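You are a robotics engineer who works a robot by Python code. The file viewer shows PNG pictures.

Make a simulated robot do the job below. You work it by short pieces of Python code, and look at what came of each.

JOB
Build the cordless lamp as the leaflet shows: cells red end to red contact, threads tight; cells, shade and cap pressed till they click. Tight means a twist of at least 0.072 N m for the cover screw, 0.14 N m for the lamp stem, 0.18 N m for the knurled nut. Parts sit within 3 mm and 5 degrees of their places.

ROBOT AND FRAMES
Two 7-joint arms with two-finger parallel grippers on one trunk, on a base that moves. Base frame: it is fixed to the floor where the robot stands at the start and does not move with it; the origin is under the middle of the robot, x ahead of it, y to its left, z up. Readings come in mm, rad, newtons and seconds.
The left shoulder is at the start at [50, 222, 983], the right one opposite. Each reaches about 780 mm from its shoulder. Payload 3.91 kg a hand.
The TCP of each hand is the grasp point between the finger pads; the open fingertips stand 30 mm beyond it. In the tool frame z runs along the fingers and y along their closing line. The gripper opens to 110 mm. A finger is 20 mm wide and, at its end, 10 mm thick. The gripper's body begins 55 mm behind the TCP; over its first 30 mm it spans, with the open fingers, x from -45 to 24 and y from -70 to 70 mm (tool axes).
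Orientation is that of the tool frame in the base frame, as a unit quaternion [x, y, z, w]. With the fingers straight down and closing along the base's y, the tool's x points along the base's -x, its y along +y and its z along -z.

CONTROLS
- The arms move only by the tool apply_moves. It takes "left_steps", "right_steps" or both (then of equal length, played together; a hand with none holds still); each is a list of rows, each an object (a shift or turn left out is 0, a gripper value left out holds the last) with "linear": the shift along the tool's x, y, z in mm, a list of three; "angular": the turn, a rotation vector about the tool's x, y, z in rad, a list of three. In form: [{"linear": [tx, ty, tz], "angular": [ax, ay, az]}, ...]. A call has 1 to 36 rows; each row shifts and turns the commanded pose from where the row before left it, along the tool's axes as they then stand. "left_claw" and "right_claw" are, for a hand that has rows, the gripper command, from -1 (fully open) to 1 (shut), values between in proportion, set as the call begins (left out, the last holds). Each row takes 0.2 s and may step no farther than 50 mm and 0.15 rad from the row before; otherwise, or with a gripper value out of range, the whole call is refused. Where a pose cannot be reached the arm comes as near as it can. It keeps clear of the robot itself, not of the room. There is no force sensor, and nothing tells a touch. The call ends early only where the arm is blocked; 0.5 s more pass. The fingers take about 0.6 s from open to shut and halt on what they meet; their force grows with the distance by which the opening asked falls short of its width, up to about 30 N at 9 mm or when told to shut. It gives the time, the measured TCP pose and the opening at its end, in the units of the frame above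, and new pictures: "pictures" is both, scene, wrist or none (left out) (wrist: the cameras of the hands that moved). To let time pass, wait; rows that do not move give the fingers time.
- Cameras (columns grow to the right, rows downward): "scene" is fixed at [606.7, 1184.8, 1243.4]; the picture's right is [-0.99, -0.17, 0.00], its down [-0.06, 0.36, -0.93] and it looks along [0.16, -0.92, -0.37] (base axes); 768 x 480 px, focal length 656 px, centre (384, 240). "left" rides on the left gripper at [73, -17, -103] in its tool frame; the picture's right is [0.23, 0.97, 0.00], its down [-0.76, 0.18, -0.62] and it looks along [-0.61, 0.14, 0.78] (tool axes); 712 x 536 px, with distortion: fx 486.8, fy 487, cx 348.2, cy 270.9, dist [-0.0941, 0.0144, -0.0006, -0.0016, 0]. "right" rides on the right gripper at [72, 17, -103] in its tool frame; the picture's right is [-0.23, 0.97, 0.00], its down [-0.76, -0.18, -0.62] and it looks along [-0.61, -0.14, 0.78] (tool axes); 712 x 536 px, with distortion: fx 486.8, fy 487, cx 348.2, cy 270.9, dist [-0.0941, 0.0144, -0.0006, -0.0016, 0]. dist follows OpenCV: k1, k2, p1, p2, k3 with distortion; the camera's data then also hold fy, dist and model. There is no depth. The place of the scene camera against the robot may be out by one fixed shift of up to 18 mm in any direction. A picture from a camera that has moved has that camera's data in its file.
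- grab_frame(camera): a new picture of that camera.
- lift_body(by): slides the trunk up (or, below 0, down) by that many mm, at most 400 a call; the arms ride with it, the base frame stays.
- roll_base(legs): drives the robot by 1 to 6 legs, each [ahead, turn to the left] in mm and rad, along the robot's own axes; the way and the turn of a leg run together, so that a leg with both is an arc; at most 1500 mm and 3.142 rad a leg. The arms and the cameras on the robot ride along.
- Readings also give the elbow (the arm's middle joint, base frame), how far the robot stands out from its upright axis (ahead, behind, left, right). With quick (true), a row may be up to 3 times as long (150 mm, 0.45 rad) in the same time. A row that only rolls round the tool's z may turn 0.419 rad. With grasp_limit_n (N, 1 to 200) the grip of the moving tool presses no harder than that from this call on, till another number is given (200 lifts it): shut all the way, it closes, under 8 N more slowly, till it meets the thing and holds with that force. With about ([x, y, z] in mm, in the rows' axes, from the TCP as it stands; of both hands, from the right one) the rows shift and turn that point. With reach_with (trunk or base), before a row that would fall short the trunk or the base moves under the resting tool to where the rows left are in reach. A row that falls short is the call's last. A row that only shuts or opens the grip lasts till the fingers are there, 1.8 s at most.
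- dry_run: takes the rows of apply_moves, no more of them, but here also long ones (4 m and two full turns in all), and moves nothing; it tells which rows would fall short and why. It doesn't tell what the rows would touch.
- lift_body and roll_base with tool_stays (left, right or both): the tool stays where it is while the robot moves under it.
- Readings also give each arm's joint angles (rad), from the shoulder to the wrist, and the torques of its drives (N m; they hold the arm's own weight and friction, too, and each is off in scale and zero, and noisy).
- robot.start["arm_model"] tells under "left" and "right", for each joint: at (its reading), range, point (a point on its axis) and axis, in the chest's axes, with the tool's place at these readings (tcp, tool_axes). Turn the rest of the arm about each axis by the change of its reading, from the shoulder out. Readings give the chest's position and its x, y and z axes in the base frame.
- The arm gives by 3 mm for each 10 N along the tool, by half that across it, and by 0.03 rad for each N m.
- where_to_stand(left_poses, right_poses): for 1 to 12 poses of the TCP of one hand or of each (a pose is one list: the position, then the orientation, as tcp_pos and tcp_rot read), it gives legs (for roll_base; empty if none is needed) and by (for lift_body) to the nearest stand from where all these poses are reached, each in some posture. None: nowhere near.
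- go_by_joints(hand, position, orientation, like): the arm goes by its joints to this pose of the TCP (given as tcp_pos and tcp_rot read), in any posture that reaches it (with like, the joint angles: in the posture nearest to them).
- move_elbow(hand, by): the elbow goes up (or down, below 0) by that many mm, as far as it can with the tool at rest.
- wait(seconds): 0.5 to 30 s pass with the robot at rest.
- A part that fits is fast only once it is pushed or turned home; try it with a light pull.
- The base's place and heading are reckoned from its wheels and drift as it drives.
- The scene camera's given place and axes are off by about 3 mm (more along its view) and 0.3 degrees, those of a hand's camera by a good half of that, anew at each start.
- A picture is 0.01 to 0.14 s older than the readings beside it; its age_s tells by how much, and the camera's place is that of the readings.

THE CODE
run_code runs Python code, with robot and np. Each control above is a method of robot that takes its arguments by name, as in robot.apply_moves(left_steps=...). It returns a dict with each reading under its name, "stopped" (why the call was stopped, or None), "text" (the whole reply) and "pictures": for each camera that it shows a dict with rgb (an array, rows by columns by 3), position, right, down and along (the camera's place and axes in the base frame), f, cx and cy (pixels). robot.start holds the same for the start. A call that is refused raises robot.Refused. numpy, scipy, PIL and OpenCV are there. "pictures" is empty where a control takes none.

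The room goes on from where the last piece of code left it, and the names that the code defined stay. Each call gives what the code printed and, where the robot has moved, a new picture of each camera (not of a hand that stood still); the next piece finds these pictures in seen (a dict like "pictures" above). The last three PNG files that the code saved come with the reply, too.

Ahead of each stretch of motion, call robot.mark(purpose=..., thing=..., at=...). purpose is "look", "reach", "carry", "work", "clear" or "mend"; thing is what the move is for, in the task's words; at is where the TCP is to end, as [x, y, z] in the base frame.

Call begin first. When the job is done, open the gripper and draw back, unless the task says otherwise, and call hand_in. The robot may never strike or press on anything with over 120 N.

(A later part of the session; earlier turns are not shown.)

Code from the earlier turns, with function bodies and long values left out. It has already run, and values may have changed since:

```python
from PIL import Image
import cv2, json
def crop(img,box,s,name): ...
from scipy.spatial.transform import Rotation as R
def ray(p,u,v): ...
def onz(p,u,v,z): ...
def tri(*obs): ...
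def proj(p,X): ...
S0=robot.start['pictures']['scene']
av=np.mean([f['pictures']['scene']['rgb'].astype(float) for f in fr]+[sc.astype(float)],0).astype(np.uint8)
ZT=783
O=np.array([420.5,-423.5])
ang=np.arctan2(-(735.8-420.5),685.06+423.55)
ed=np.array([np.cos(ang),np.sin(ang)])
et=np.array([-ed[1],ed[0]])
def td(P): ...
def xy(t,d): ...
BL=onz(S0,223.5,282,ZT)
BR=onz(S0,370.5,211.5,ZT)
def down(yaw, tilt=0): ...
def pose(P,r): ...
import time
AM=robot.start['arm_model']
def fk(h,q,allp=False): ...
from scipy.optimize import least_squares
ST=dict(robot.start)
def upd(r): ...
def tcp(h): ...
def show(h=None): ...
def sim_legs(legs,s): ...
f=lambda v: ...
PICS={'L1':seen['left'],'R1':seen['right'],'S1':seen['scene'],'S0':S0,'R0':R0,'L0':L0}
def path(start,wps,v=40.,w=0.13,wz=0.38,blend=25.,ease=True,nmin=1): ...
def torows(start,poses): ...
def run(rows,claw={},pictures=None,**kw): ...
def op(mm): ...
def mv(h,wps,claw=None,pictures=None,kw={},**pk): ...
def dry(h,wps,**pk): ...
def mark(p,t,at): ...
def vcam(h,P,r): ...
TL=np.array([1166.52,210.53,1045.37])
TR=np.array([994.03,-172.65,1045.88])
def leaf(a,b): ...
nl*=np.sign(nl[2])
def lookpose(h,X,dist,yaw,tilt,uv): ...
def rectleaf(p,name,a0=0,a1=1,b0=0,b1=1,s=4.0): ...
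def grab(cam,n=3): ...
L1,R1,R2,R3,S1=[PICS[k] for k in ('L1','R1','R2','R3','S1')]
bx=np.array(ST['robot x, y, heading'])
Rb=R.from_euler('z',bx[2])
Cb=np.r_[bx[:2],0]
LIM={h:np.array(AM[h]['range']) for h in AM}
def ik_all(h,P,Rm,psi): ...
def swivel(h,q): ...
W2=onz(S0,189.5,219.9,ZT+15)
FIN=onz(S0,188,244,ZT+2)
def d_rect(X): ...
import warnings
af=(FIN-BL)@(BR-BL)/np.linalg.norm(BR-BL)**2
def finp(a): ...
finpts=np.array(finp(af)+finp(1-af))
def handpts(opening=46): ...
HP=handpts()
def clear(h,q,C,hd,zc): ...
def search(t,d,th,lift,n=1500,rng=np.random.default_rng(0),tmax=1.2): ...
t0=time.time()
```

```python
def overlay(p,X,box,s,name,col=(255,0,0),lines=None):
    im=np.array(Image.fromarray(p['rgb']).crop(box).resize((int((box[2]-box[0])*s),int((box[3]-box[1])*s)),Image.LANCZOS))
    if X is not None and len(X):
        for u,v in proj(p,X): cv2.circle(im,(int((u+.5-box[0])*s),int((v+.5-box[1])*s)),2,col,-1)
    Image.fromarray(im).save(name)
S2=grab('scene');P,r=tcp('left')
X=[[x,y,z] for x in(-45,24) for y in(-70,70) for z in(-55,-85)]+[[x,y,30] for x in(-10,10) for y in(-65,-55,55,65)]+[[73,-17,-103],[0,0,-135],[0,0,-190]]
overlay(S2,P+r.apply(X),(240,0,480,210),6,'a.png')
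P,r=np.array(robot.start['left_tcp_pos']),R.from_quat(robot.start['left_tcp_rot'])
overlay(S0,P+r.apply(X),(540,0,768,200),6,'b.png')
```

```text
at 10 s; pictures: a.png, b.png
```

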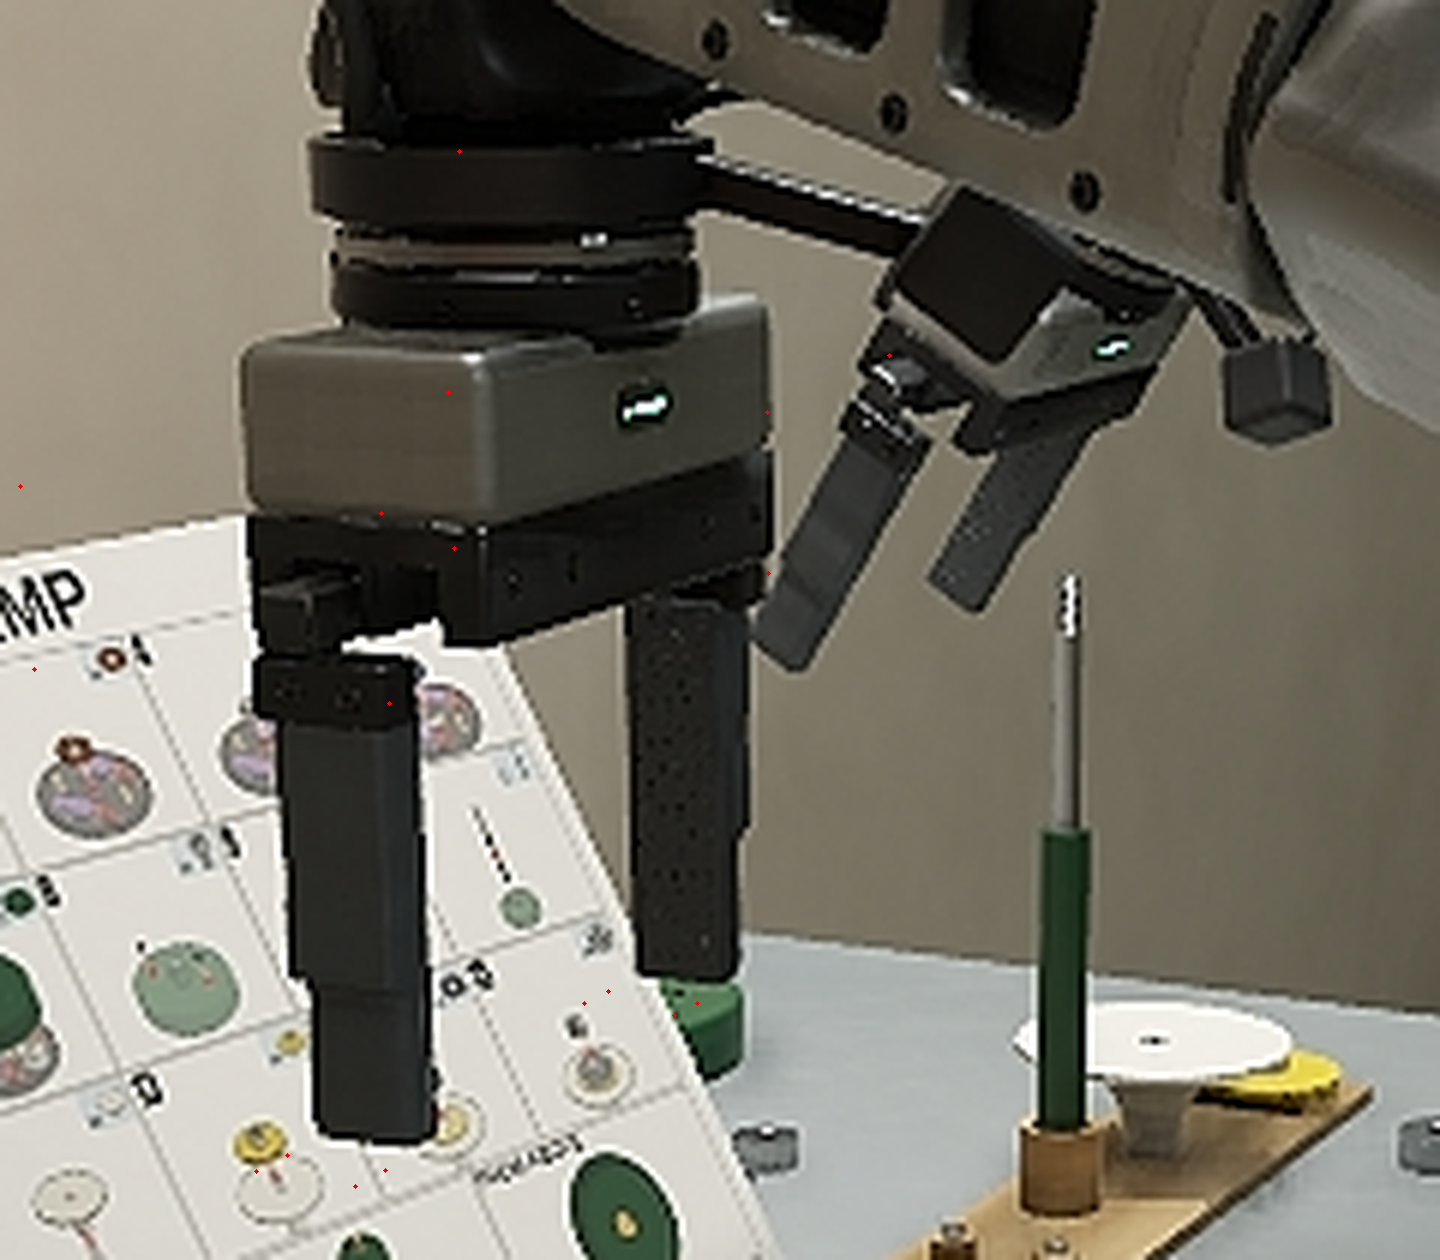

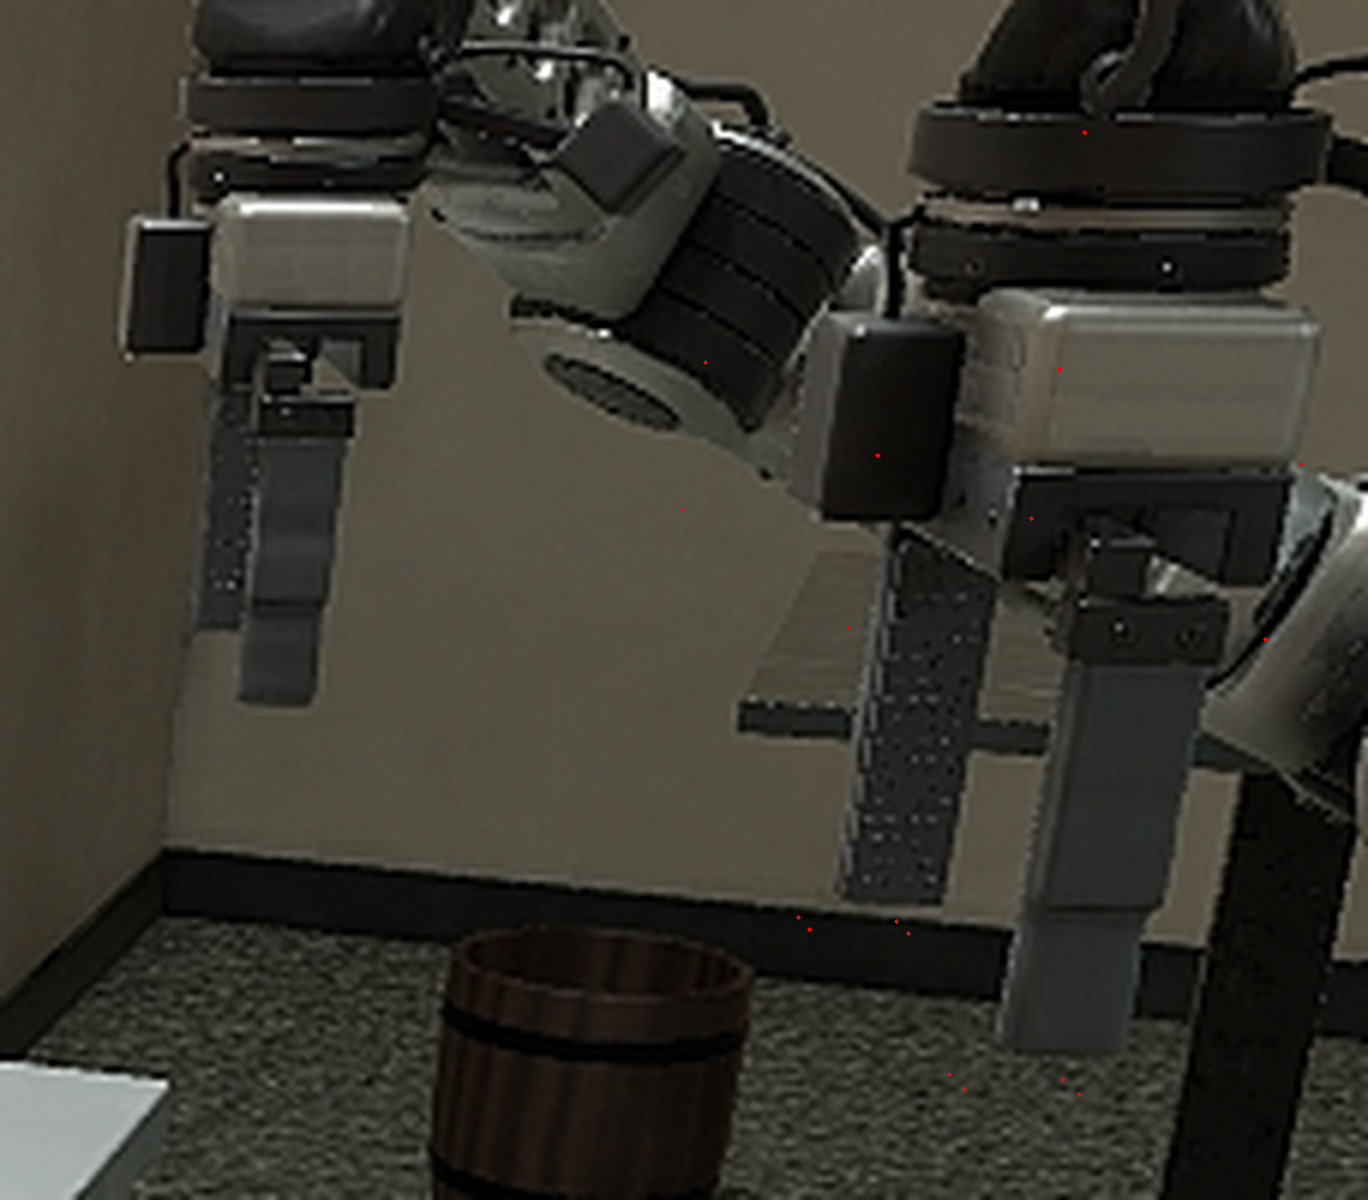

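```python
def inrobot(p,b):
    Rb=R.from_euler('z',b[2]).inv();q=dict(p);q['position']=Rb.apply(np.array(p['position'])-np.r_[b[:2],0])
    for k in('right','down','along'):q[k]=Rb.apply(p[k])
    return q
b0=np.array([0,-0.8,0.0]);b1=np.array([344.5,238.9,-0.259])
Sc=dict(S0);Sc['position']=S0['position']+np.array([10,0,6.])
print('knee far',tri((inrobot(Sc,b0),694.3,405),(inrobot(Sc,b1),544.5,446)))
for n,uv,yy in (('near knee',(718,473),150),('near knee',(718,473),100),('near knee',(718,473),200)):
    o,d=ray(inrobot(Sc,b0),*uv);print(n,o+d*(yy-o[1])/d[1])
for n,uv in (('hip front',(677,365)),('hip top',(688,306)),('hip low',(697,402)),('near link top',(700,405)),('near link top2',(640,435)),('hip axle',(745,462)),('black cyl',(640,281))):
  for yy in (0,100,170):
    o,d=ray(inrobot(Sc,b1),*uv);print(n,o+d*(yy-o[1])/d[1],end=' ')
  print()
crop(S2['rgb'],(480,280,768,480),5,'a.png')
```

```text
knee far (array([163.66, -71.97, 413.11]), [3.92, 3.92])
near knee [178.68 150.   417.16]
near knee [157.54 100.   376.98]
near knee [199.83 200.   457.34]
hip front [-30.99   0.   692.07] hip front [-25.72 100.   748.71] hip front [-22.04 170.   788.35] 
hip top [-30.51   0.   794.74] hip top [-25.29 100.   840.94] hip top [-21.63 170.   873.28] 
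hip low [-68.67   0.   634.63] hip low [-59.57 100.   697.11] hip low [-53.2  170.   740.84] 
near link top [-73.62   0.   630.51] near link top [-64.02 100.   693.4 ] near link top [-57.3  170.   737.42] 
near link top2 [  3.57   0.   547.98] near link top2 [  5.32 100.   619.26] near link top2 [  6.56 170.   669.15] 
hip axle [-151.45    0.    547.13] hip axle [-133.94  100.    618.5 ] hip axle [-121.68  170.    668.45] 
black cyl [ 40.91   0.   822.02] black cyl [ 38.87 100.   865.45] black cyl [ 37.45 170.   895.85]
at 10 s; pictures: a.png
```

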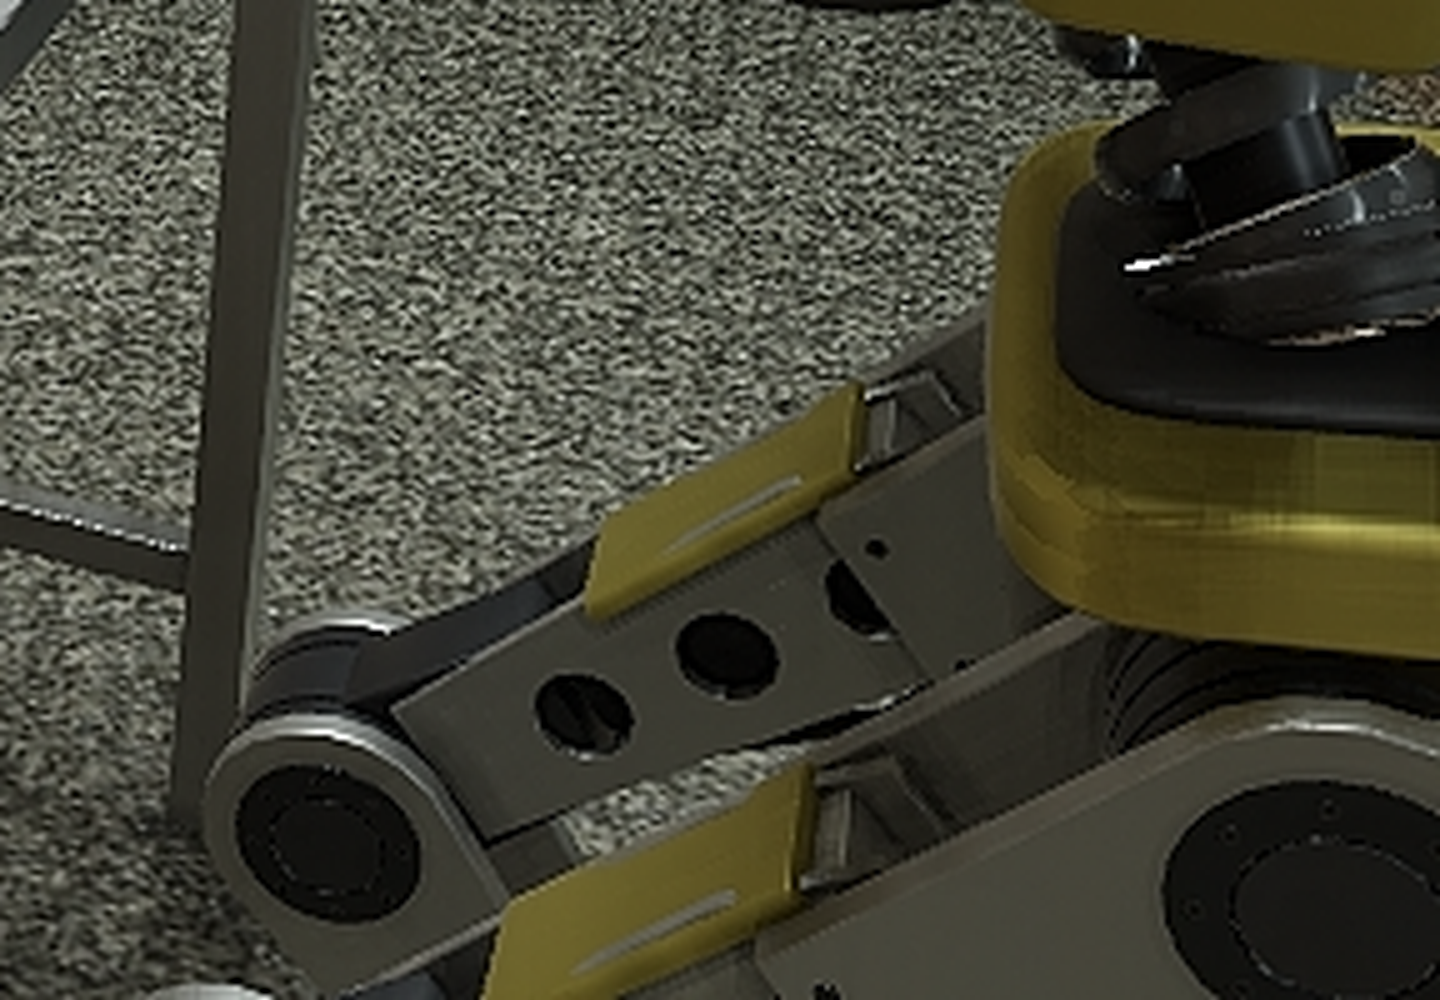

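```python
def handpts(opening=46):
    pts=[]
    for z in (30,0,-30):
        for x in(-10,10):
            for y in(-1,1): pts.append([x,y*(opening/2+13),z,0])
    for z in (-55,-70,-85,-102):
        for x in(-24,0,24):
            for y in(-59,-30,0,30,59): pts.append([x,y,z,0])
        for y in(-30,30): pts.append([-45,y,z,0])
    pts+= [[80,-15,-112,24],[0,0,-135,38],[0,0,-160,38],[0,0,-190,45]]
    return np.array(pts,float)
HP=handpts()
for t,d,th in ((700,-100,-0.6),(700,-100,-0.8),(740,-100,-0.7)):
    for lift in (0,80):
      for tm in (0.7,1.1):
        b=search(t,d,th,lift,900,tmax=tm);print(t,d,th,lift,np.round(b[:4],2),b[4:] if len(b)>1 else '')
```

```text
700 -100 -0.6 0 [-11.91  -1.45   0.7    1.67] (array([-12.,  24.,   5.,  42.]), array([ 1.43,  0.96, -1.39,  0.98,  2.02, -1.13, -0.96]))
700 -100 -0.6 0 [ 8.91  1.85 -1.03  1.43] (array([16., 38.,  9., 17.]), array([ 1.47,  1.15, -1.68,  1.21,  2.54, -0.67,  1.97]))
700 -100 -0.6 80 [-17.31  -1.47   0.7    1.73] (array([-17.,  24.,   5.,  42.]), array([ 1.19,  0.89, -1.2 ,  0.87,  1.96, -1.09, -1.11]))
700 -100 -0.6 80 [ 9.4   1.56 -1.1   1.56] (array([11., 19.,  9., 11.]), array([ 1.15,  0.82, -1.34,  0.53,  2.67, -1.2 ,  1.43]))
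700 -100 -0.8 0 [-4.97 -1.58  0.7   1.82] (array([-5., 19., 10., 42.]), array([ 1.06,  1.23, -0.89,  1.07,  1.94, -1.3 , -1.07]))
700 -100 -0.8 0 [12.74  1.51 -0.9   1.63] (array([16., 13., 13., 28.]), array([ 1.17,  1.28, -1.17,  0.99,  2.34, -1.21,  1.8 ]))
700 -100 -0.8 80 [-11.29   1.65  -0.7    1.63] (array([-11.,  22.,   4.,  45.]), array([ 0.92,  1.24, -1.  ,  1.09,  2.04, -1.04,  2.04]))
700 -100 -0.8 80 [12.04  1.51 -0.97  1.6 ] (array([12., 13., 12., 22.]), array([ 0.88,  1.17, -1.01,  0.83,  2.45, -1.16,  1.57]))
740 -100 -0.7 0 [-2.02 -1.6   0.7   1.88] (array([-2., 17., 11., 42.]), array([ 1.28,  0.96, -1.07,  0.9 ,  1.88, -1.3 , -1.06]))
740 -100 -0.7 0 [12.85 -1.63  0.86  1.81] (array([17., 14., 13., 18.]), array([ 1.25,  0.99, -1.11,  0.86,  2.11, -1.24, -1.23]))
740 -100 -0.7 80 [-8.17  1.65 -0.7   1.73] (array([-8., 23.,  4., 45.]), array([ 1.13,  0.97, -1.14,  0.94,  1.94, -1.06,  2.09]))
740 -100 -0.7 80 [12.68  1.51 -0.93  1.54] (array([13., 13., 13., 26.]), array([ 1.2 ,  0.93, -1.37,  0.7 ,  2.47, -1.12,  1.61]))
at 10 s; pictures: none, as the robot has not moved
```

```python
def chk(h,P,r,t,d,th,lift,psi):
    C=xy(t,d);hd=ang+th;Rz=R.from_euler('z',hd)
    qs=ik_all(h,Rz.inv().apply(P-np.r_[C,982+lift]),(Rz.inv()*r).as_matrix(),psi)
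    return qs,(np.round(clear(h,qs[0],C,hd,982+lift)) if qs else None)
for t,d,th in ((700,-100,-0.8),(760,-100,-0.7),(800,-100,-0.6),(800,-100,-0.75)):
  for yaw,tl in((-1.5,1.0),(-1.45,0.85)):
    r=down(ang+yaw,tl)*R.from_euler('z',np.pi);P=np.r_[W2[:2],ZT+13]-r.apply([0,0,25])
    print(t,d,th,yaw,tl,[ (psi,chk('left',P,r,t,d,th,0,psi)[1]) for psi in (0.9,1.2,1.5)],chk('left',P,r,t,d,th,0,1.3)[0])
  C=xy(t,d);Rz=R.from_euler('z',ang+th);SL=C+Rz.apply([50,222,0])[:2];SR=C+Rz.apply([50,-222,0])[:2]
  print('   L',{k:round(np.linalg.norm(SL-xy(*v))) for k,v in dict(base=(991,470),site=(650,287),cell=(781,187),orange=(970,197)).items()},'R',{k:round(np.linalg.norm(SR-xy(*v))) for k,v in dict(site=(650,287),cell=(835,187),orange=(970,197)).items()})
```

```text
700 -100 -0.8 -1.5 1.0 [(0.9, array([14., 24.,  1., 18.])), (1.2, array([22., 24.,  1., 18.])), (1.5, array([27., 24.,  1., 18.]))] [array([ 1.71,  1.38, -2.  ,  1.14,  2.77, -0.92,  1.67]), array([ 1.71,  1.38, -2.  ,  1.14, -0.37,  0.92, -1.47])]
700 -100 -0.8 -1.45 0.85 [(0.9, array([-4., 25.,  4., 32.])), (1.2, array([ 4., 25.,  4., 32.])), (1.5, array([ 9., 25.,  4., 32.]))] [array([ 1.94,  1.36, -2.21,  1.21,  2.56, -0.88,  1.91]), array([ 1.94,  1.36, -2.21,  1.21, -0.59,  0.88, -1.23])]
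   L {'base': 413, 'site': 256, 'cell': 100, 'orange': 183} R {'site': 530, 'cell': 525, 'orange': 624}
760 -100 -0.7 -1.5 1.0 [(0.9, array([24., 24.,  1., 18.])), (1.2, array([32., 24.,  1., 18.])), (1.5, array([36., 24.,  1., 18.]))] [array([ 1.6 ,  1.07, -1.89,  1.03,  2.77, -0.85,  1.75]), array([ 1.6 ,  1.07, -1.89,  1.03, -0.37,  0.85, -1.4 ])]
760 -100 -0.7 -1.45 0.85 [(0.9, array([ 4., 25.,  4., 32.])), (1.2, array([12., 25.,  4., 32.])), (1.5, array([16., 25.,  4., 32.]))] [array([ 1.7 ,  1.05, -1.96,  1.08,  2.53, -0.83,  2.  ]), array([ 1.7 ,  1.05, -1.96,  1.08, -0.61,  0.83, -1.14])]
   L {'base': 400, 'site': 322, 'cell': 157, 'orange': 137} R {'site': 500, 'cell': 480, 'orange': 575}
800 -100 -0.6 -1.5 1.0 [(0.9, array([26., 24.,  1., 18.])), (1.2, array([32., 24.,  1., 18.])), (1.5, array([35., 24.,  1., 18.]))] [array([ 1.55,  0.77, -1.86,  0.82,  2.78, -0.87,  1.77]), array([ 1.55,  0.77, -1.86,  0.82, -0.36,  0.87, -1.37])]
800 -100 -0.6 -1.45 0.85 [(0.9, array([ 6., 25.,  4., 32.])), (1.2, array([12., 25.,  4., 32.])), (1.5, array([15., 25.,  4., 32.]))] [array([ 1.62,  0.75, -1.88,  0.86,  2.55, -0.86,  2.02]), array([ 1.62,  0.75, -1.88,  0.86, -0.6 ,  0.86, -1.13])]
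   L {'base': 405, 'site': 376, 'cell': 212, 'orange': 131} R {'site': 475, 'cell': 445, 'orange': 539}
800 -100 -0.75 -1.5 1.0 [(0.9, array([30., 24.,  1., 18.])), (1.2, array([37., 24.,  1., 18.])), (1.5, array([42., 24.,  1., 18.]))] [array([ 1.6 ,  1.07, -1.9 ,  1.04,  2.75, -0.79,  1.79]), array([ 1.6 ,  1.07, -1.9 ,  1.04, -0.39,  0.79, -1.35])]
800 -100 -0.75 -1.45 0.85 [(0.9, array([ 9., 25.,  4., 32.])), (1.2, array([17., 25.,  4., 32.])), (1.5, array([22., 25.,  4., 32.]))] [array([ 1.7 ,  1.05, -1.96,  1.08,  2.5 , -0.79,  2.06]), array([ 1.7 ,  1.05, -1.96,  1.08, -0.64,  0.79, -1.08])]
   L {'base': 387, 'site': 342, 'cell': 178, 'orange': 117} R {'site': 504, 'cell': 464, 'orange': 551}
at 10 s; pictures: none, as the robot has not moved
```

```python
def zoom(p,box,s,name,grid=10,X=None,uv=None,gain=1.0):
    rgb=p['rgb'] if gain==1 else (255*(p['rgb']/255.)**(1/gain)).astype(np.uint8)
    im=np.array(Image.fromarray(rgb).crop(box).resize((int((box[2]-box[0])*s),int((box[3]-box[1])*s)),Image.LANCZOS))
    if grid:
        for u in range(-(-box[0]//grid)*grid,box[2],grid):
            x=int((u+.5-box[0])*s);cv2.line(im,(x,0),(x,8),(255,0,0),1)
            if (u//grid)%2==0:cv2.putText(im,str(u),(x-12,20),0,0.4,(255,0,0),1)
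        for v in range(-(-box[1]//grid)*grid,box[3],grid):
            y=int((v+.5-box[1])*s);cv2.line(im,(0,y),(8,y),(255,0,0),1)
            if (v//grid)%2==0:cv2.putText(im,str(v),(10,y+4),0,0.4,(255,0,0),1)
    q=[]
    if X is not None and len(X): q+=list(proj(p,X))
    if uv is not None: q+=list(uv)
    for u,v in q: cv2.circle(im,(int(round((u+.5-box[0])*s)),int(round((v+.5-box[1])*s))),1 if len(q)>60 else 2,(255,0,255),-1)
    if name: Image.fromarray(im).save(name)
    return im
zoom(L1,(0,0,500,340),3,'a.png');zoom(R1,(0,0,640,260),2.5,'b.png');zoom(S2,(60,180,520,430),3.5,'c.png')
```

```text
at 10 s; pictures: a.png, b.png, c.png
```

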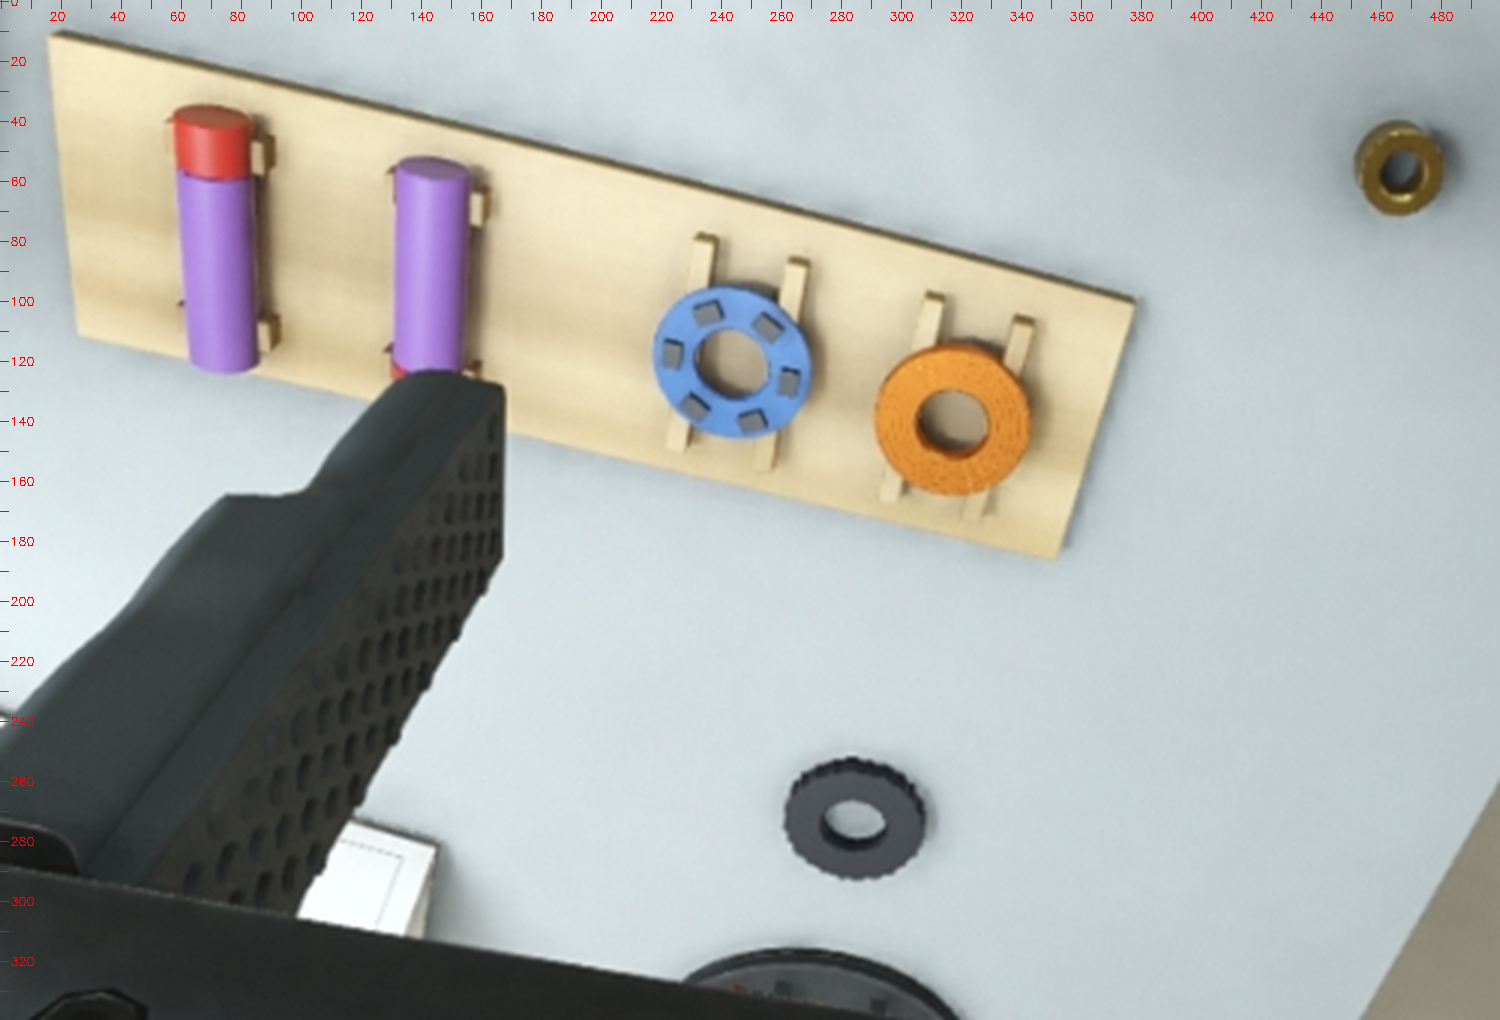

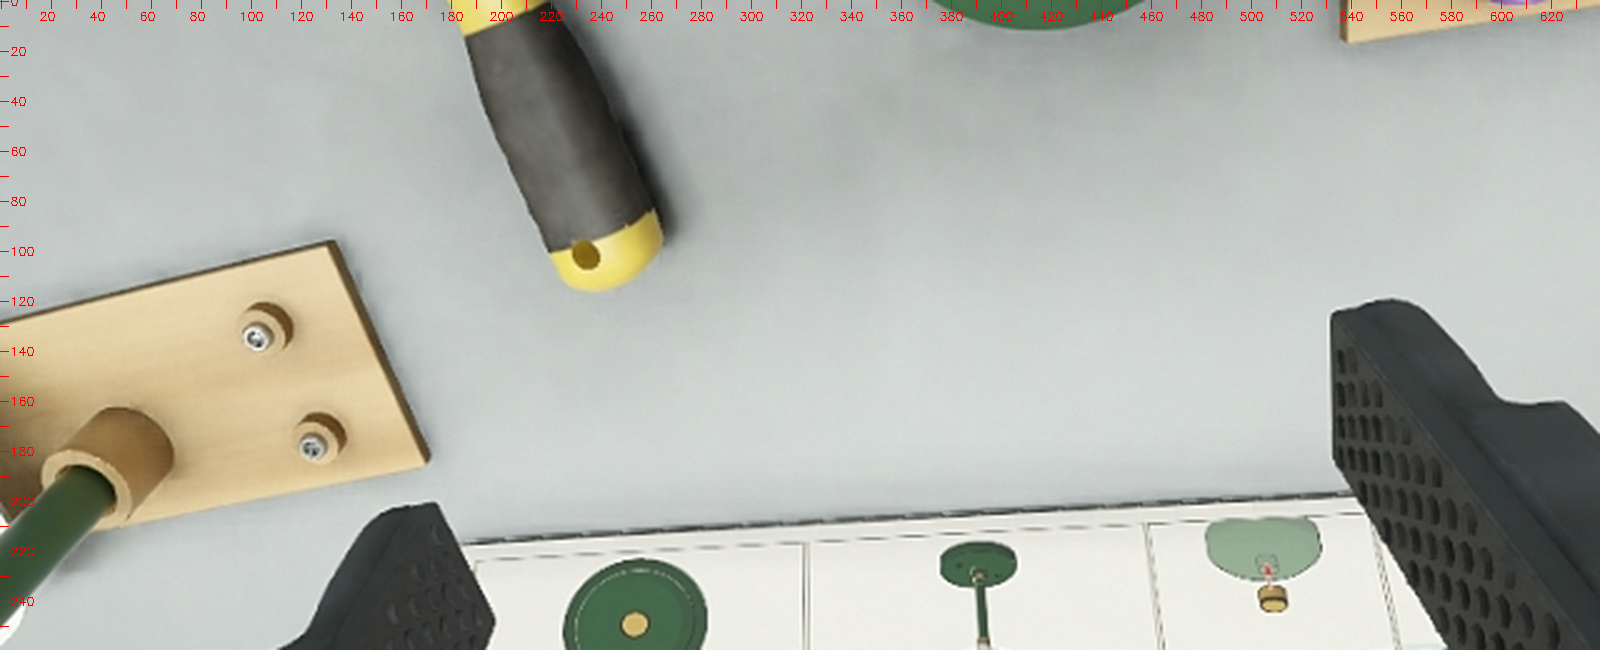

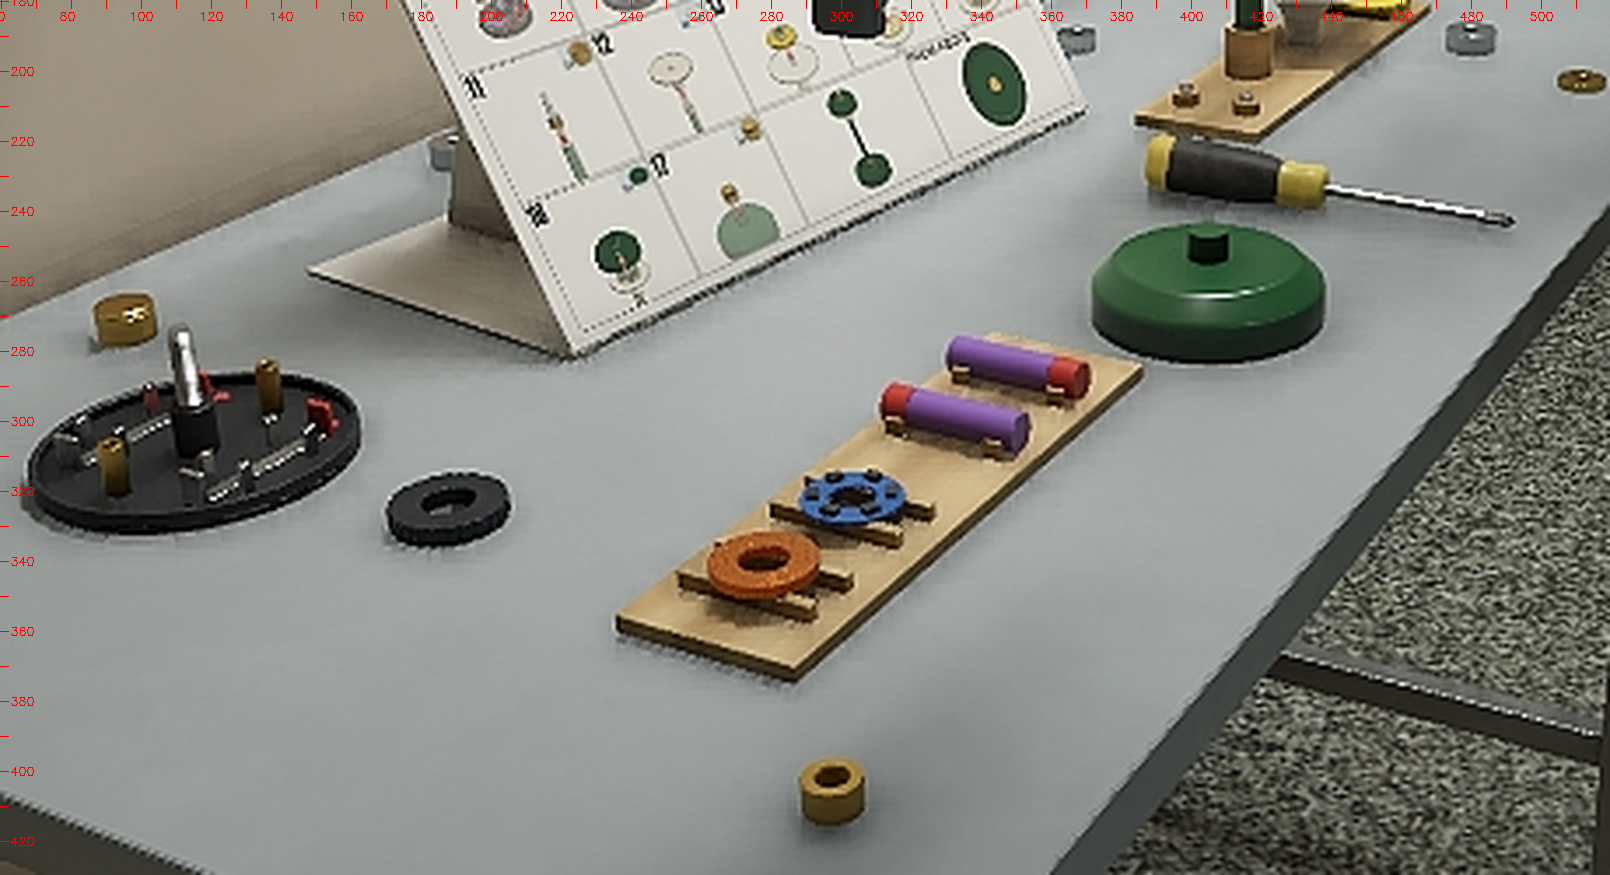

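```python
def zp(x,y,s,o=(0,0)): return (o[0]+x/s-.5,o[1]+y/s-.5)
OBS=[]
def add(pic,s,o,**pts):
    for n,(x,y) in pts.items(): OBS.append((pic,n,zp(x,y,s,o) if s else (x,y)))
add('L1',3,(0,0),b1nr=(49,38),b1fr=(78,335),b1nl=(1136,303),b1fl=(1056,559),orange=(952,421),blue=(732,362),ring=(855,823),sleeve=(1403,173),lfBL=(402,856))
add('R1',2.5,(0,0),b1fr=(1347,43),b2n=(329,244),b2f=(427,463),scr1=(258,338),scr2=(313,447),fa=(635,624))
add('S',3.5,(60,180),b1fl=(616,618),b1nl=(794,670),b1nr=(1143,368),b1fr=(993,333),orange=(764,559),blue=(852,496),ring=(448,502),sleeve=(832,775),b2n=(1261,131),b2f=(1135,117),scr1=(1246,96),scr2=(1186,90),fa=(995,84),lfBL=(583,335),cap=(125,304),nut=(1078,31),washer=(1582,77))
add('S',5,(130,70),p15=(1031,505),p14=(903,548),p13=(766,601))
add('S',0,0,tip=(492.3,242.7))
add('R1',0,0,p15=(227,327),p14=(324,325),p13=(423,318))
add('R2',0,0,p15=(18,141),p14=(126,122),p13=(241,97),fa=(22,34),cap=(585.5,85))
add('R3',0,0,p15=(354,80),p14=(478,63),p13=(599,44),nut=(151,59))
add('R0',0,0,tip=(444.5,179),washer=(156,199),scr1=(328,343),b2n=(356,323))
PICS['S']=S0
INFO={'L1':('left',1),'R1':('right',1),'R2':('right',1),'R3':('right',1),'R0':('right',0)}
FT_OBS=[]
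P,r=tcp('left')
FT_OBS+=[(1,P+r.apply([0,65,30]),zp(365,1137,6,(240,0))),(1,P+r.apply([0,-55,30]),zp(678,977,6,(240,0)))]
for h,a,b in(('left',(1062,1052),(890,903)),('right',(276,702),None)):
    P,r=np.array(robot.start[h+'_tcp_pos']),R.from_quat(robot.start[h+'_tcp_rot'])
    FT_OBS.append((0,P+r.apply([0,65,30]),zp(*a,6,(540,0))))
    if b:FT_OBS.append((0,P+r.apply([0,-55,30]),zp(*b,6,(540,0))))
def adj(p,v):
    """camera corrected by shift v[:3] (mm) and turn v[3:] (mrad), both in its own axes"""
    A=np.array([p['right'],p['down'],p['along']],float);q=dict(p);q['position']=np.array(p['position'])+v[:3]@A
    B=R.from_rotvec(np.array(v[3:])/1000).as_matrix().T@A;q['right'],q['down'],q['along']=B;return q
def stf(X,s):
    c=np.array([600,100,0.]);return R.from_euler('z',s[2]/1000).apply(np.array(X)-c)+c+np.array([s[0],s[1],0])
def stcam(p,s):
    q=dict(p);q['position']=stf(p['position'],s);Rz=R.from_euler('z',s[2]/1000)
    for k in('right','down','along'):q[k]=Rz.apply(p[k])
    return q
def BA(cur,verbose=True):
    names=sorted({n for _,n,_ in OBS});stands=sorted(({s for _,s in INFO.values()}|{f[0] for f in FT_OBS})-{cur})
    names=[n for n in names if sum(o[1]==n for o in OBS)>1]
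    X0=[tri(*[(PICS[p],*uv) for p,m,uv in OBS if m==n])[0] for n in names]
    def un(x):
        return x[:6],{'left':x[6:12],'right':x[12:18]},{**{s:x[18+3*i:21+3*i] for i,s in enumerate(stands)},cur:np.zeros(3)},dict(zip(names,x[18+3*len(stands):].reshape(-1,3)))
    def res(x):
        sv,hv,st,X=un(x);C={'S':adj(S0,sv)}
        for k,(h,s) in INFO.items():C[k]=stcam(adj(PICS[k],hv[h]),st[s])
        e=[(proj(C[p],X[n])[0]-uv)/(0.6 if p=='S' else 0.9) for p,n,uv in OBS if n in X]
        e+=[(proj(C['S'],stf(P,st[s]))[0]-uv)/1.0 for s,P,uv in FT_OBS]
        e+=[sv/np.array([30,30,30,30,30,30])]+[hv[h]/np.array([1.2,1.2,1.8,2.5,2.5,2.5]) for h in hv]+[st[s]/np.array([20,20,30]) for s in stands]
        return np.concatenate(e)
    sol=least_squares(res,np.r_[np.zeros(18+3*len(stands)),np.ravel(X0)],loss='soft_l1');sv,hv,st,X=un(sol.x)
    if verbose:
        e=res(sol.x);print('scene',sv,'hands',hv,'stands',st,'rms',e.std())
        oo=[o for o in OBS if o[1] in X]
        print([(o[0],o[1],e[2*i:2*i+2].round(1).tolist()) for i,o in enumerate(oo) if np.abs(e[2*i:2*i+2]).max()>1.8],e[2*len(oo):2*len(oo)+2*len(FT_OBS)])
    return adj(S0,sv),hv,st,X
SC,HV,STD,LM=BA(1)
for n,X in LM.items():print(n,X,td(X))
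for z in (785,788):
  print([td(onz(SC,*uv,z)) for uv in ((568,180),(520,235),(450,316),(361,420),(0,297),(60,271),(0,385),(60,407),(368,156))])
print('W2',td(onz(SC,189.5,219.9,ZT+19)),'fin',td(onz(SC,188,244,ZT+5)))
```

```text
scene [-11.44  10.76  -5.73   3.99   2.29   3.84] hands {'left': array([ 0.34, -0.03, -0.84, -0.02,  0.02,  1.51]), 'right': array([-0.51,  0.56, -1.81, -1.63, -2.57,  1.25])} stands {0: array([0.38, 5.74, 1.02]), 1: array([0., 0., 0.])} rms 0.4036026047964597
[] [ 0.2   0.05  0.01 -0.23  0.11  0.3   0.27 -0.45 -0.74  0.58]
b1fl [929.33 500.14 783.54] [1027.6   236.75]
b1fr [847.21 232.51 785.56] [747.72 230.98]
b1nl [853.2  523.48 783.56] [1029.23  157.14]
b1nr [772.35 253.76 782.32] [747.68 153.15]
b2f [831.15 -89.68 783.24] [433.42 303.66]
b2n [754.26 -63.87 787.27] [437.22 222.65]
blue [861.72 416.06 795.16] [928.23 194.71]
cap [1258.3   285.45  794.16] [911.1 611.9]
fa [907.87 -48.46 813.77] [494.06 366.18]
lfBL [1034.86  270.4   787.51] [835.5 401.1]
nut [ 893.97 -236.72  789.41] [309.18 404.32]
orange [879.43 473.42 797.65] [988.25 196.06]
p13 [997.43  67.44 874.38] [630.04 420.62]
p14 [965.57  -7.08 875.31] [549.64 410.36]
p15 [931.63 -81.12 873.65] [469.15 397.97]
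ring [1027.7   429.69  785.15] [986.75 350.64]
scr1 [765.34 -98.22 798.44] [407.21 242.7 ]
scr2 [ 804.06 -113.64  793.92] [402.96 284.16]
sleeve [819.13 590.11 789.37] [1084.    106.14]
tip [604.95  47.7  784.36] [503.68  48.51]
washer [ 565.58 -205.18  784.38] [249.68  79.82]
[array([28.49, -0.18]), array([444.92,  11.42]), array([809.01,  20.67]), array([1079.2 ,   26.67]), array([1044.09,  670.06]), array([935.67, 668.53]), array([1203.42,  451.35]), array([1203.79,  348.68]), array([ 20.71, 548.59])]
[array([39.03, -1.88]), array([452.69,   9.65]), array([814.36,  18.84]), array([1082.74,   24.8 ]), array([1047.86,  663.9 ]), array([940.16, 662.38]), array([1206.13,  446.65]), array([1206.5 ,  344.66]), array([ 31.3 , 543.25])]
W2 [680.42 609.23] fin [754.75 550.66]
at 10 s; pictures: none, as the robot has not moved
```

```python
ZT=778.5
def setframe(SC):
    global O,ang,ed,et,BL,BR,TL,TR,W2,FIN,af,finpts,nl
    A=onz(SC,568,180,ZT)[:2];B=onz(SC,361,420,ZT)[:2];O=A;et=(B-A)/np.linalg.norm(B-A);ed=np.array([et[1],-et[0]]);ang=np.arctan2(ed[1],ed[0])
    BL=onz(SC,223,281,ZT+2);BR=onz(SC,370,211,ZT+2);e=(BL-BR)/np.linalg.norm(BL-BR);T=[]
    for P,(u,v) in ((BL,(142,111.5)),(BR,(310.5,80))):
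        o,d=ray(SC,u,v);T.append(o+d*((P-o)@e)/(d@e))
    TL,TR=T;W2=onz(SC,189.5,219.9,ZT+15);FIN=onz(SC,188,244,ZT+3);af=(FIN-BL)@(BR-BL)/np.linalg.norm(BR-BL)**2
    finpts=np.array(finp(af)+finp(1-af))
setframe(SC);print(O,np.degrees(ang),[ (td(x),x[2]) for x in (BL,BR,TL,TR,W2,FIN)])
print([td(onz(SC,*uv,ZT)) for uv in ((520,235),(450,316),(0,297),(60,271),(0,385),(60,407),(368,156))])
L1c=adj(L1,HV['left']);R2c=adj(R2,HV['right']);R3c=adj(R3,HV['right']);R1c=adj(R1,HV['right'])
print('wall',[td(onz(L1c,*uv,0)) for uv in ((580,258),(640,272),(711,291))],'edge',[td(onz(R3c,*uv,ZT)) for uv in ((64,246),(294,192))],[td(onz(R2c,*uv,ZT)) for uv in ((570,118),(711,87))])
PART={n:td(X) for n,X in LM.items()}
PART.update(base=td(onz(SC,115.5,309,ZT+5)),shade=td(onz(SC,405,267,ZT)),cover=td(onz(R3c,142,201,ZT+48)),spacer=td(onz(R3c,252,120,ZT+9)),stem=td(onz(SC,416.5,199.5,ZT+6)),w1=td(onz(SC,480,188.3,ZT+15)),cell1=td(onz(SC,333,299,ZT+20)),cell2=td(onz(SC,351,285,ZT+20)),hend=td(onz(R1c,240,116,ZT+15)))
print({k:v.round().tolist() for k,v in PART.items()})
print('robot',td(ST['chest position']),np.degrees(ST['robot x, y, heading'][2]-ang))
o,d=ray(SC,418,96);print('stem top',o+d*(xy(*PART['stem'])[1]-o[1])/d[1])
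crop(av,(0,200,200,310),8,'a.png')
```

```text
[ 425.4  -419.01] -17.340358701131688 [(array([848.4, 376.3]), np.float64(780.5)), (array([430.34, 325.58]), np.float64(780.5)), (array([830.28, 525.67]), np.float64(1042.3425293805874)), (array([412.38, 473.64]), np.float64(1043.6155612004313)), (array([672.21, 605.7 ]), np.float64(793.5)), (array([750.69, 539.87]), np.float64(781.5))]
[array([422.6 ,   0.97]), array([792.07,   0.92]), array([1047.28,  653.37]), array([937.29, 654.63]), array([1203.19,  427.44]), array([1200.9 ,  323.32]), array([  6.33, 556.72])]
wall [array([1894.98,  662.28]), array([2121.05,  656.83]), array([2425.25,  657.72])] edge [array([ -6.1 , 660.08]), array([346.41, 658.75])] [array([924.63, 662.35]), array([1085.66,  657.44])]
{'b1fl': [1028.0, 207.0], 'b1fr': [748.0, 208.0], 'b1nl': [1027.0, 127.0], 'b1nr': [746.0, 131.0], 'b2f': [435.0, 289.0], 'b2n': [437.0, 208.0], 'blue': [927.0, 168.0], 'cap': [921.0, 585.0], 'fa': [498.0, 350.0], 'lfBL': [840.0, 376.0], 'nut': [314.0, 393.0], 'orange': [987.0, 167.0], 'p13': [635.0, 401.0], 'p14': [554.0, 393.0], 'p15': [473.0, 383.0], 'ring': [990.0, 322.0], 'scr1': [408.0, 229.0], 'scr2': [404.0, 270.0], 'sleeve': [1081.0, 75.0], 'tip': [499.0, 32.0], 'washer': [246.0, 70.0], 'base': [1002.0, 451.0], 'shade': [660.0, 135.0], 'cover': [216.0, 529.0], 'spacer': [357.0, 497.0], 'stem': [325.0, 264.0], 'w1': [210.0, 156.0], 'cell1': [855.0, 162.0], 'cell2': [801.0, 162.0], 'hend': [518.0, 238.0]}
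robot [ 603.9  -273.31] 2.2715686891910383
stem top [ 774.85 -187.36 1012.34]
at 10 s; pictures: a.png
```

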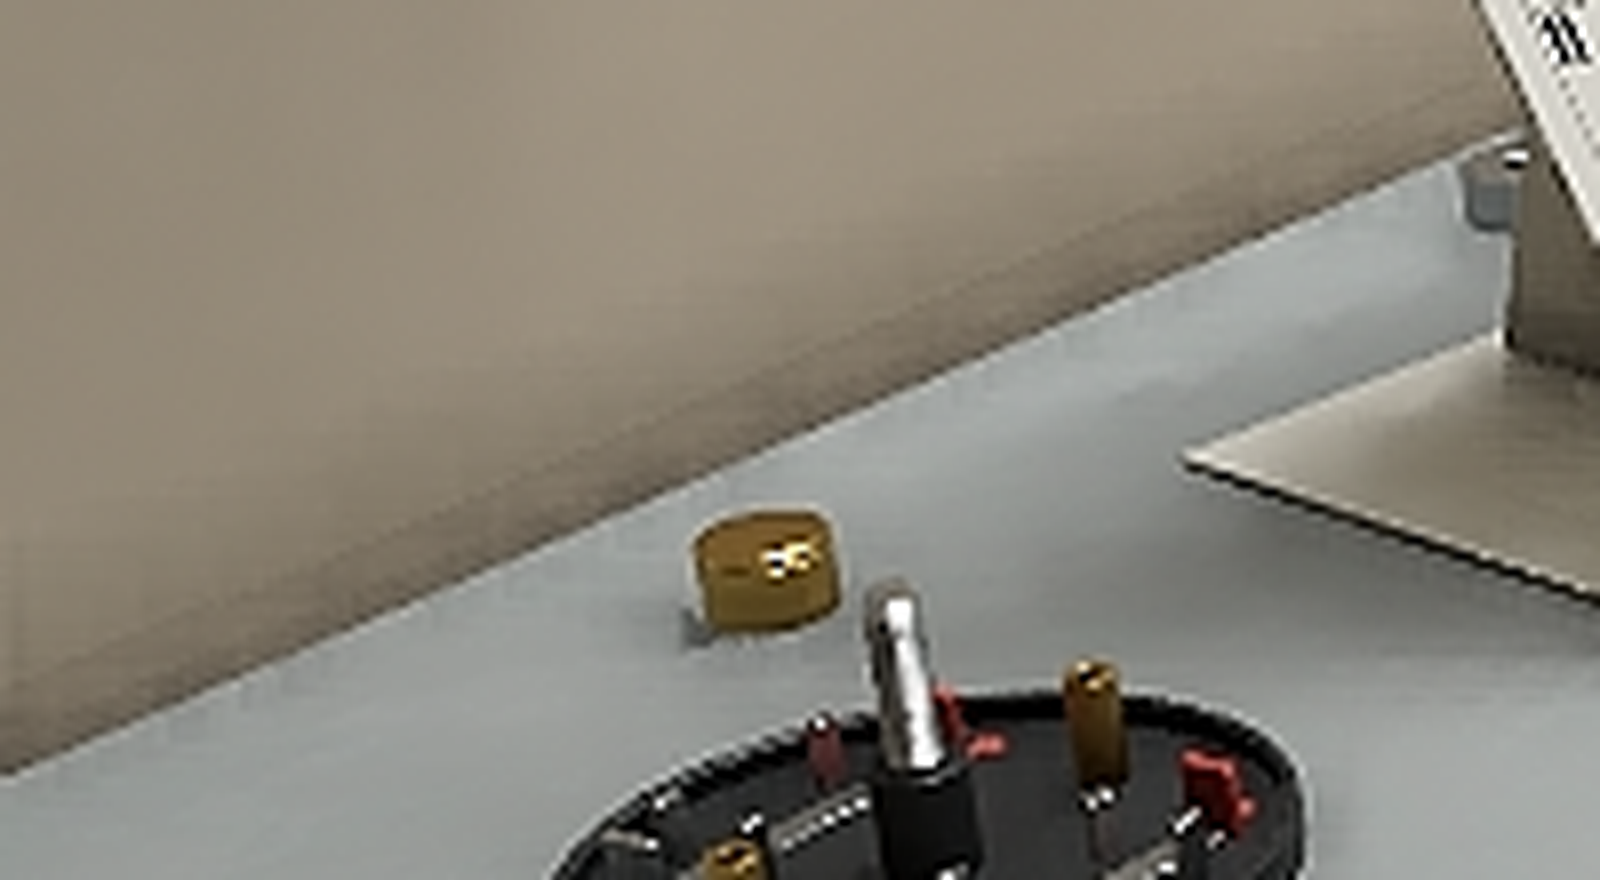

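```python
WALL=668
def clear(h,q,C,hd,zc):
    T,Ro,P,A=fk(h,q,True);Rz=R.from_euler('z',hd).as_matrix()
    X=[HP[:,:3]@Ro.T+T];rad=[HP[:,3]]
    X.append(np.linspace(P[3],P[5],14));rad.append(np.linspace(52,40,14))
    X.append(np.linspace(P[1],P[3],6));rad.append(np.full(6,55))
    X=np.vstack(X)@Rz.T+np.r_[C,zc];rad=np.concatenate(rad)
    dl=(d_rect(X)-rad).min();dw=(WALL-(X[:,:2]-O)@ed-rad).min();df=(np.linalg.norm(X[:,None]-finpts[None],axis=2).min(1)-rad).min()
    dz=(X[12:,2]-ZT-rad[12:]).min()
    return dl,dw,df,dz
HP=handpts(42)
for t,d,th in ((720,-100,-0.8),(780,-100,-0.7)):
  for yaw in (-1.1,-1.2,-1.3,-1.4,-1.5):
   for tl in (0.8,1.0,1.15):
    r=down(ang+yaw,tl)*R.from_euler('z',np.pi);P=np.r_[W2[:2],ZT+13]-r.apply([0,0,26])
    print(t,d,th,yaw,tl,[ (psi,chk('left',P,r,t,d,th,0,psi)[1]) for psi in (1.2,1.6)])
zoom(L1,(540,220,712,330),7,'a.png',gain=2)
```

```text
720 -100 -0.8 -1.1 0.8 [(1.2, array([-22.,  28.,  -4.,  37.])), (1.6, array([-16.,  27.,  -4.,  37.]))]
720 -100 -0.8 -1.1 1.0 [(1.2, array([-2., 28.,  1., 19.])), (1.6, array([ 2., 28.,  1., 19.]))]
720 -100 -0.8 -1.1 1.15 [(1.2, array([11., 28.,  2.,  5.])), (1.6, array([14., 29.,  2.,  5.]))]
720 -100 -0.8 -1.2 0.8 [(1.2, array([-13.,  22.,   5.,  37.])), (1.6, array([-6., 22.,  5., 37.]))]
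720 -100 -0.8 -1.2 1.0 [(1.2, array([ 9., 27.,  7., 19.])), (1.6, array([13., 27.,  7., 19.]))]
720 -100 -0.8 -1.2 1.15 [(1.2, array([22., 28.,  6.,  5.])), (1.6, array([26., 28.,  6.,  5.]))]
720 -100 -0.8 -1.3 0.8 [(1.2, array([-3., 17., 11., 37.])), (1.6, array([ 3., 16., 11., 37.]))]
720 -100 -0.8 -1.3 1.0 [(1.2, array([19., 20.,  6., 19.])), (1.6, array([24., 20.,  6., 19.]))]
720 -100 -0.8 -1.3 1.15 [(1.2, array([33., 23.,  7.,  5.])), (1.6, array([37., 23.,  7.,  5.]))]
720 -100 -0.8 -1.4 0.8 [(1.2, array([ 2., 11.,  6., 37.])), (1.6, array([ 9., 11.,  6., 37.]))]
720 -100 -0.8 -1.4 1.0 [(1.2, array([25., 13.,  3., 19.])), (1.6, array([31., 14.,  3., 19.]))]
720 -100 -0.8 -1.4 1.15 [(1.2, array([39., 15.,  5.,  5.])), (1.6, array([44., 15.,  5.,  5.]))]
720 -100 -0.8 -1.5 0.8 [(1.2, array([ 7.,  6., 10., 37.])), (1.6, array([13.,  6., 10., 37.]))]
720 -100 -0.8 -1.5 1.0 [(1.2, array([29.,  7.,  5., 19.])), (1.6, array([35.,  7.,  5., 19.]))]
720 -100 -0.8 -1.5 1.15 [(1.2, array([42.,  8.,  5.,  5.])), (1.6, array([47.,  8.,  5.,  5.]))]
780 -100 -0.7 -1.1 0.8 [(1.2, array([-16.,  27.,  -4.,  37.])), (1.6, array([-10.,  27.,  -4.,  37.]))]
780 -100 -0.7 -1.1 1.0 [(1.2, array([ 2., 28.,  1., 19.])), (1.6, array([ 7., 28.,  1., 19.]))]
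780 -100 -0.7 -1.1 1.15 [(1.2, array([16., 28.,  2.,  5.])), (1.6, array([19., 28.,  2.,  5.]))]
780 -100 -0.7 -1.2 0.8 [(1.2, array([-6., 22.,  5., 37.])), (1.6, array([-0., 22.,  5., 37.]))]
780 -100 -0.7 -1.2 1.0 [(1.2, array([16., 27.,  7., 19.])), (1.6, array([20., 27.,  7., 19.]))]
780 -100 -0.7 -1.2 1.15 [(1.2, array([30., 28.,  6.,  5.])), (1.6, array([34., 28.,  6.,  5.]))]
780 -100 -0.7 -1.3 0.8 [(1.2, array([ 3., 16., 11., 37.])), (1.6, array([ 9., 16., 11., 37.]))]
780 -100 -0.7 -1.3 1.0 [(1.2, array([25., 20.,  6., 19.])), (1.6, array([31., 20.,  6., 19.]))]
780 -100 -0.7 -1.3 1.15 [(1.2, array([40., 22.,  7.,  5.])), (1.6, array([45., 23.,  7.,  5.]))]
780 -100 -0.7 -1.4 0.8 [(1.2, array([10., 11.,  6., 37.])), (1.6, array([16., 11.,  6., 37.]))]
780 -100 -0.7 -1.4 1.0 [(1.2, array([34., 13.,  3., 19.])), (1.6, array([39., 13.,  3., 19.]))]
780 -100 -0.7 -1.4 1.15 [(1.2, array([49., 15.,  5.,  5.])), (1.6, array([54., 15.,  5.,  5.]))]
780 -100 -0.7 -1.5 0.8 [(1.2, array([15.,  6., 10., 37.])), (1.6, array([21.,  6., 10., 37.]))]
780 -100 -0.7 -1.5 1.0 [(1.2, array([39.,  7.,  5., 19.])), (1.6, array([45.,  7.,  5., 19.]))]
780 -100 -0.7 -1.5 1.15 [(1.2, array([53.,  8.,  5.,  5.])), (1.6, array([59.,  8.,  5.,  5.]))]
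at 10 s; pictures: a.png
```

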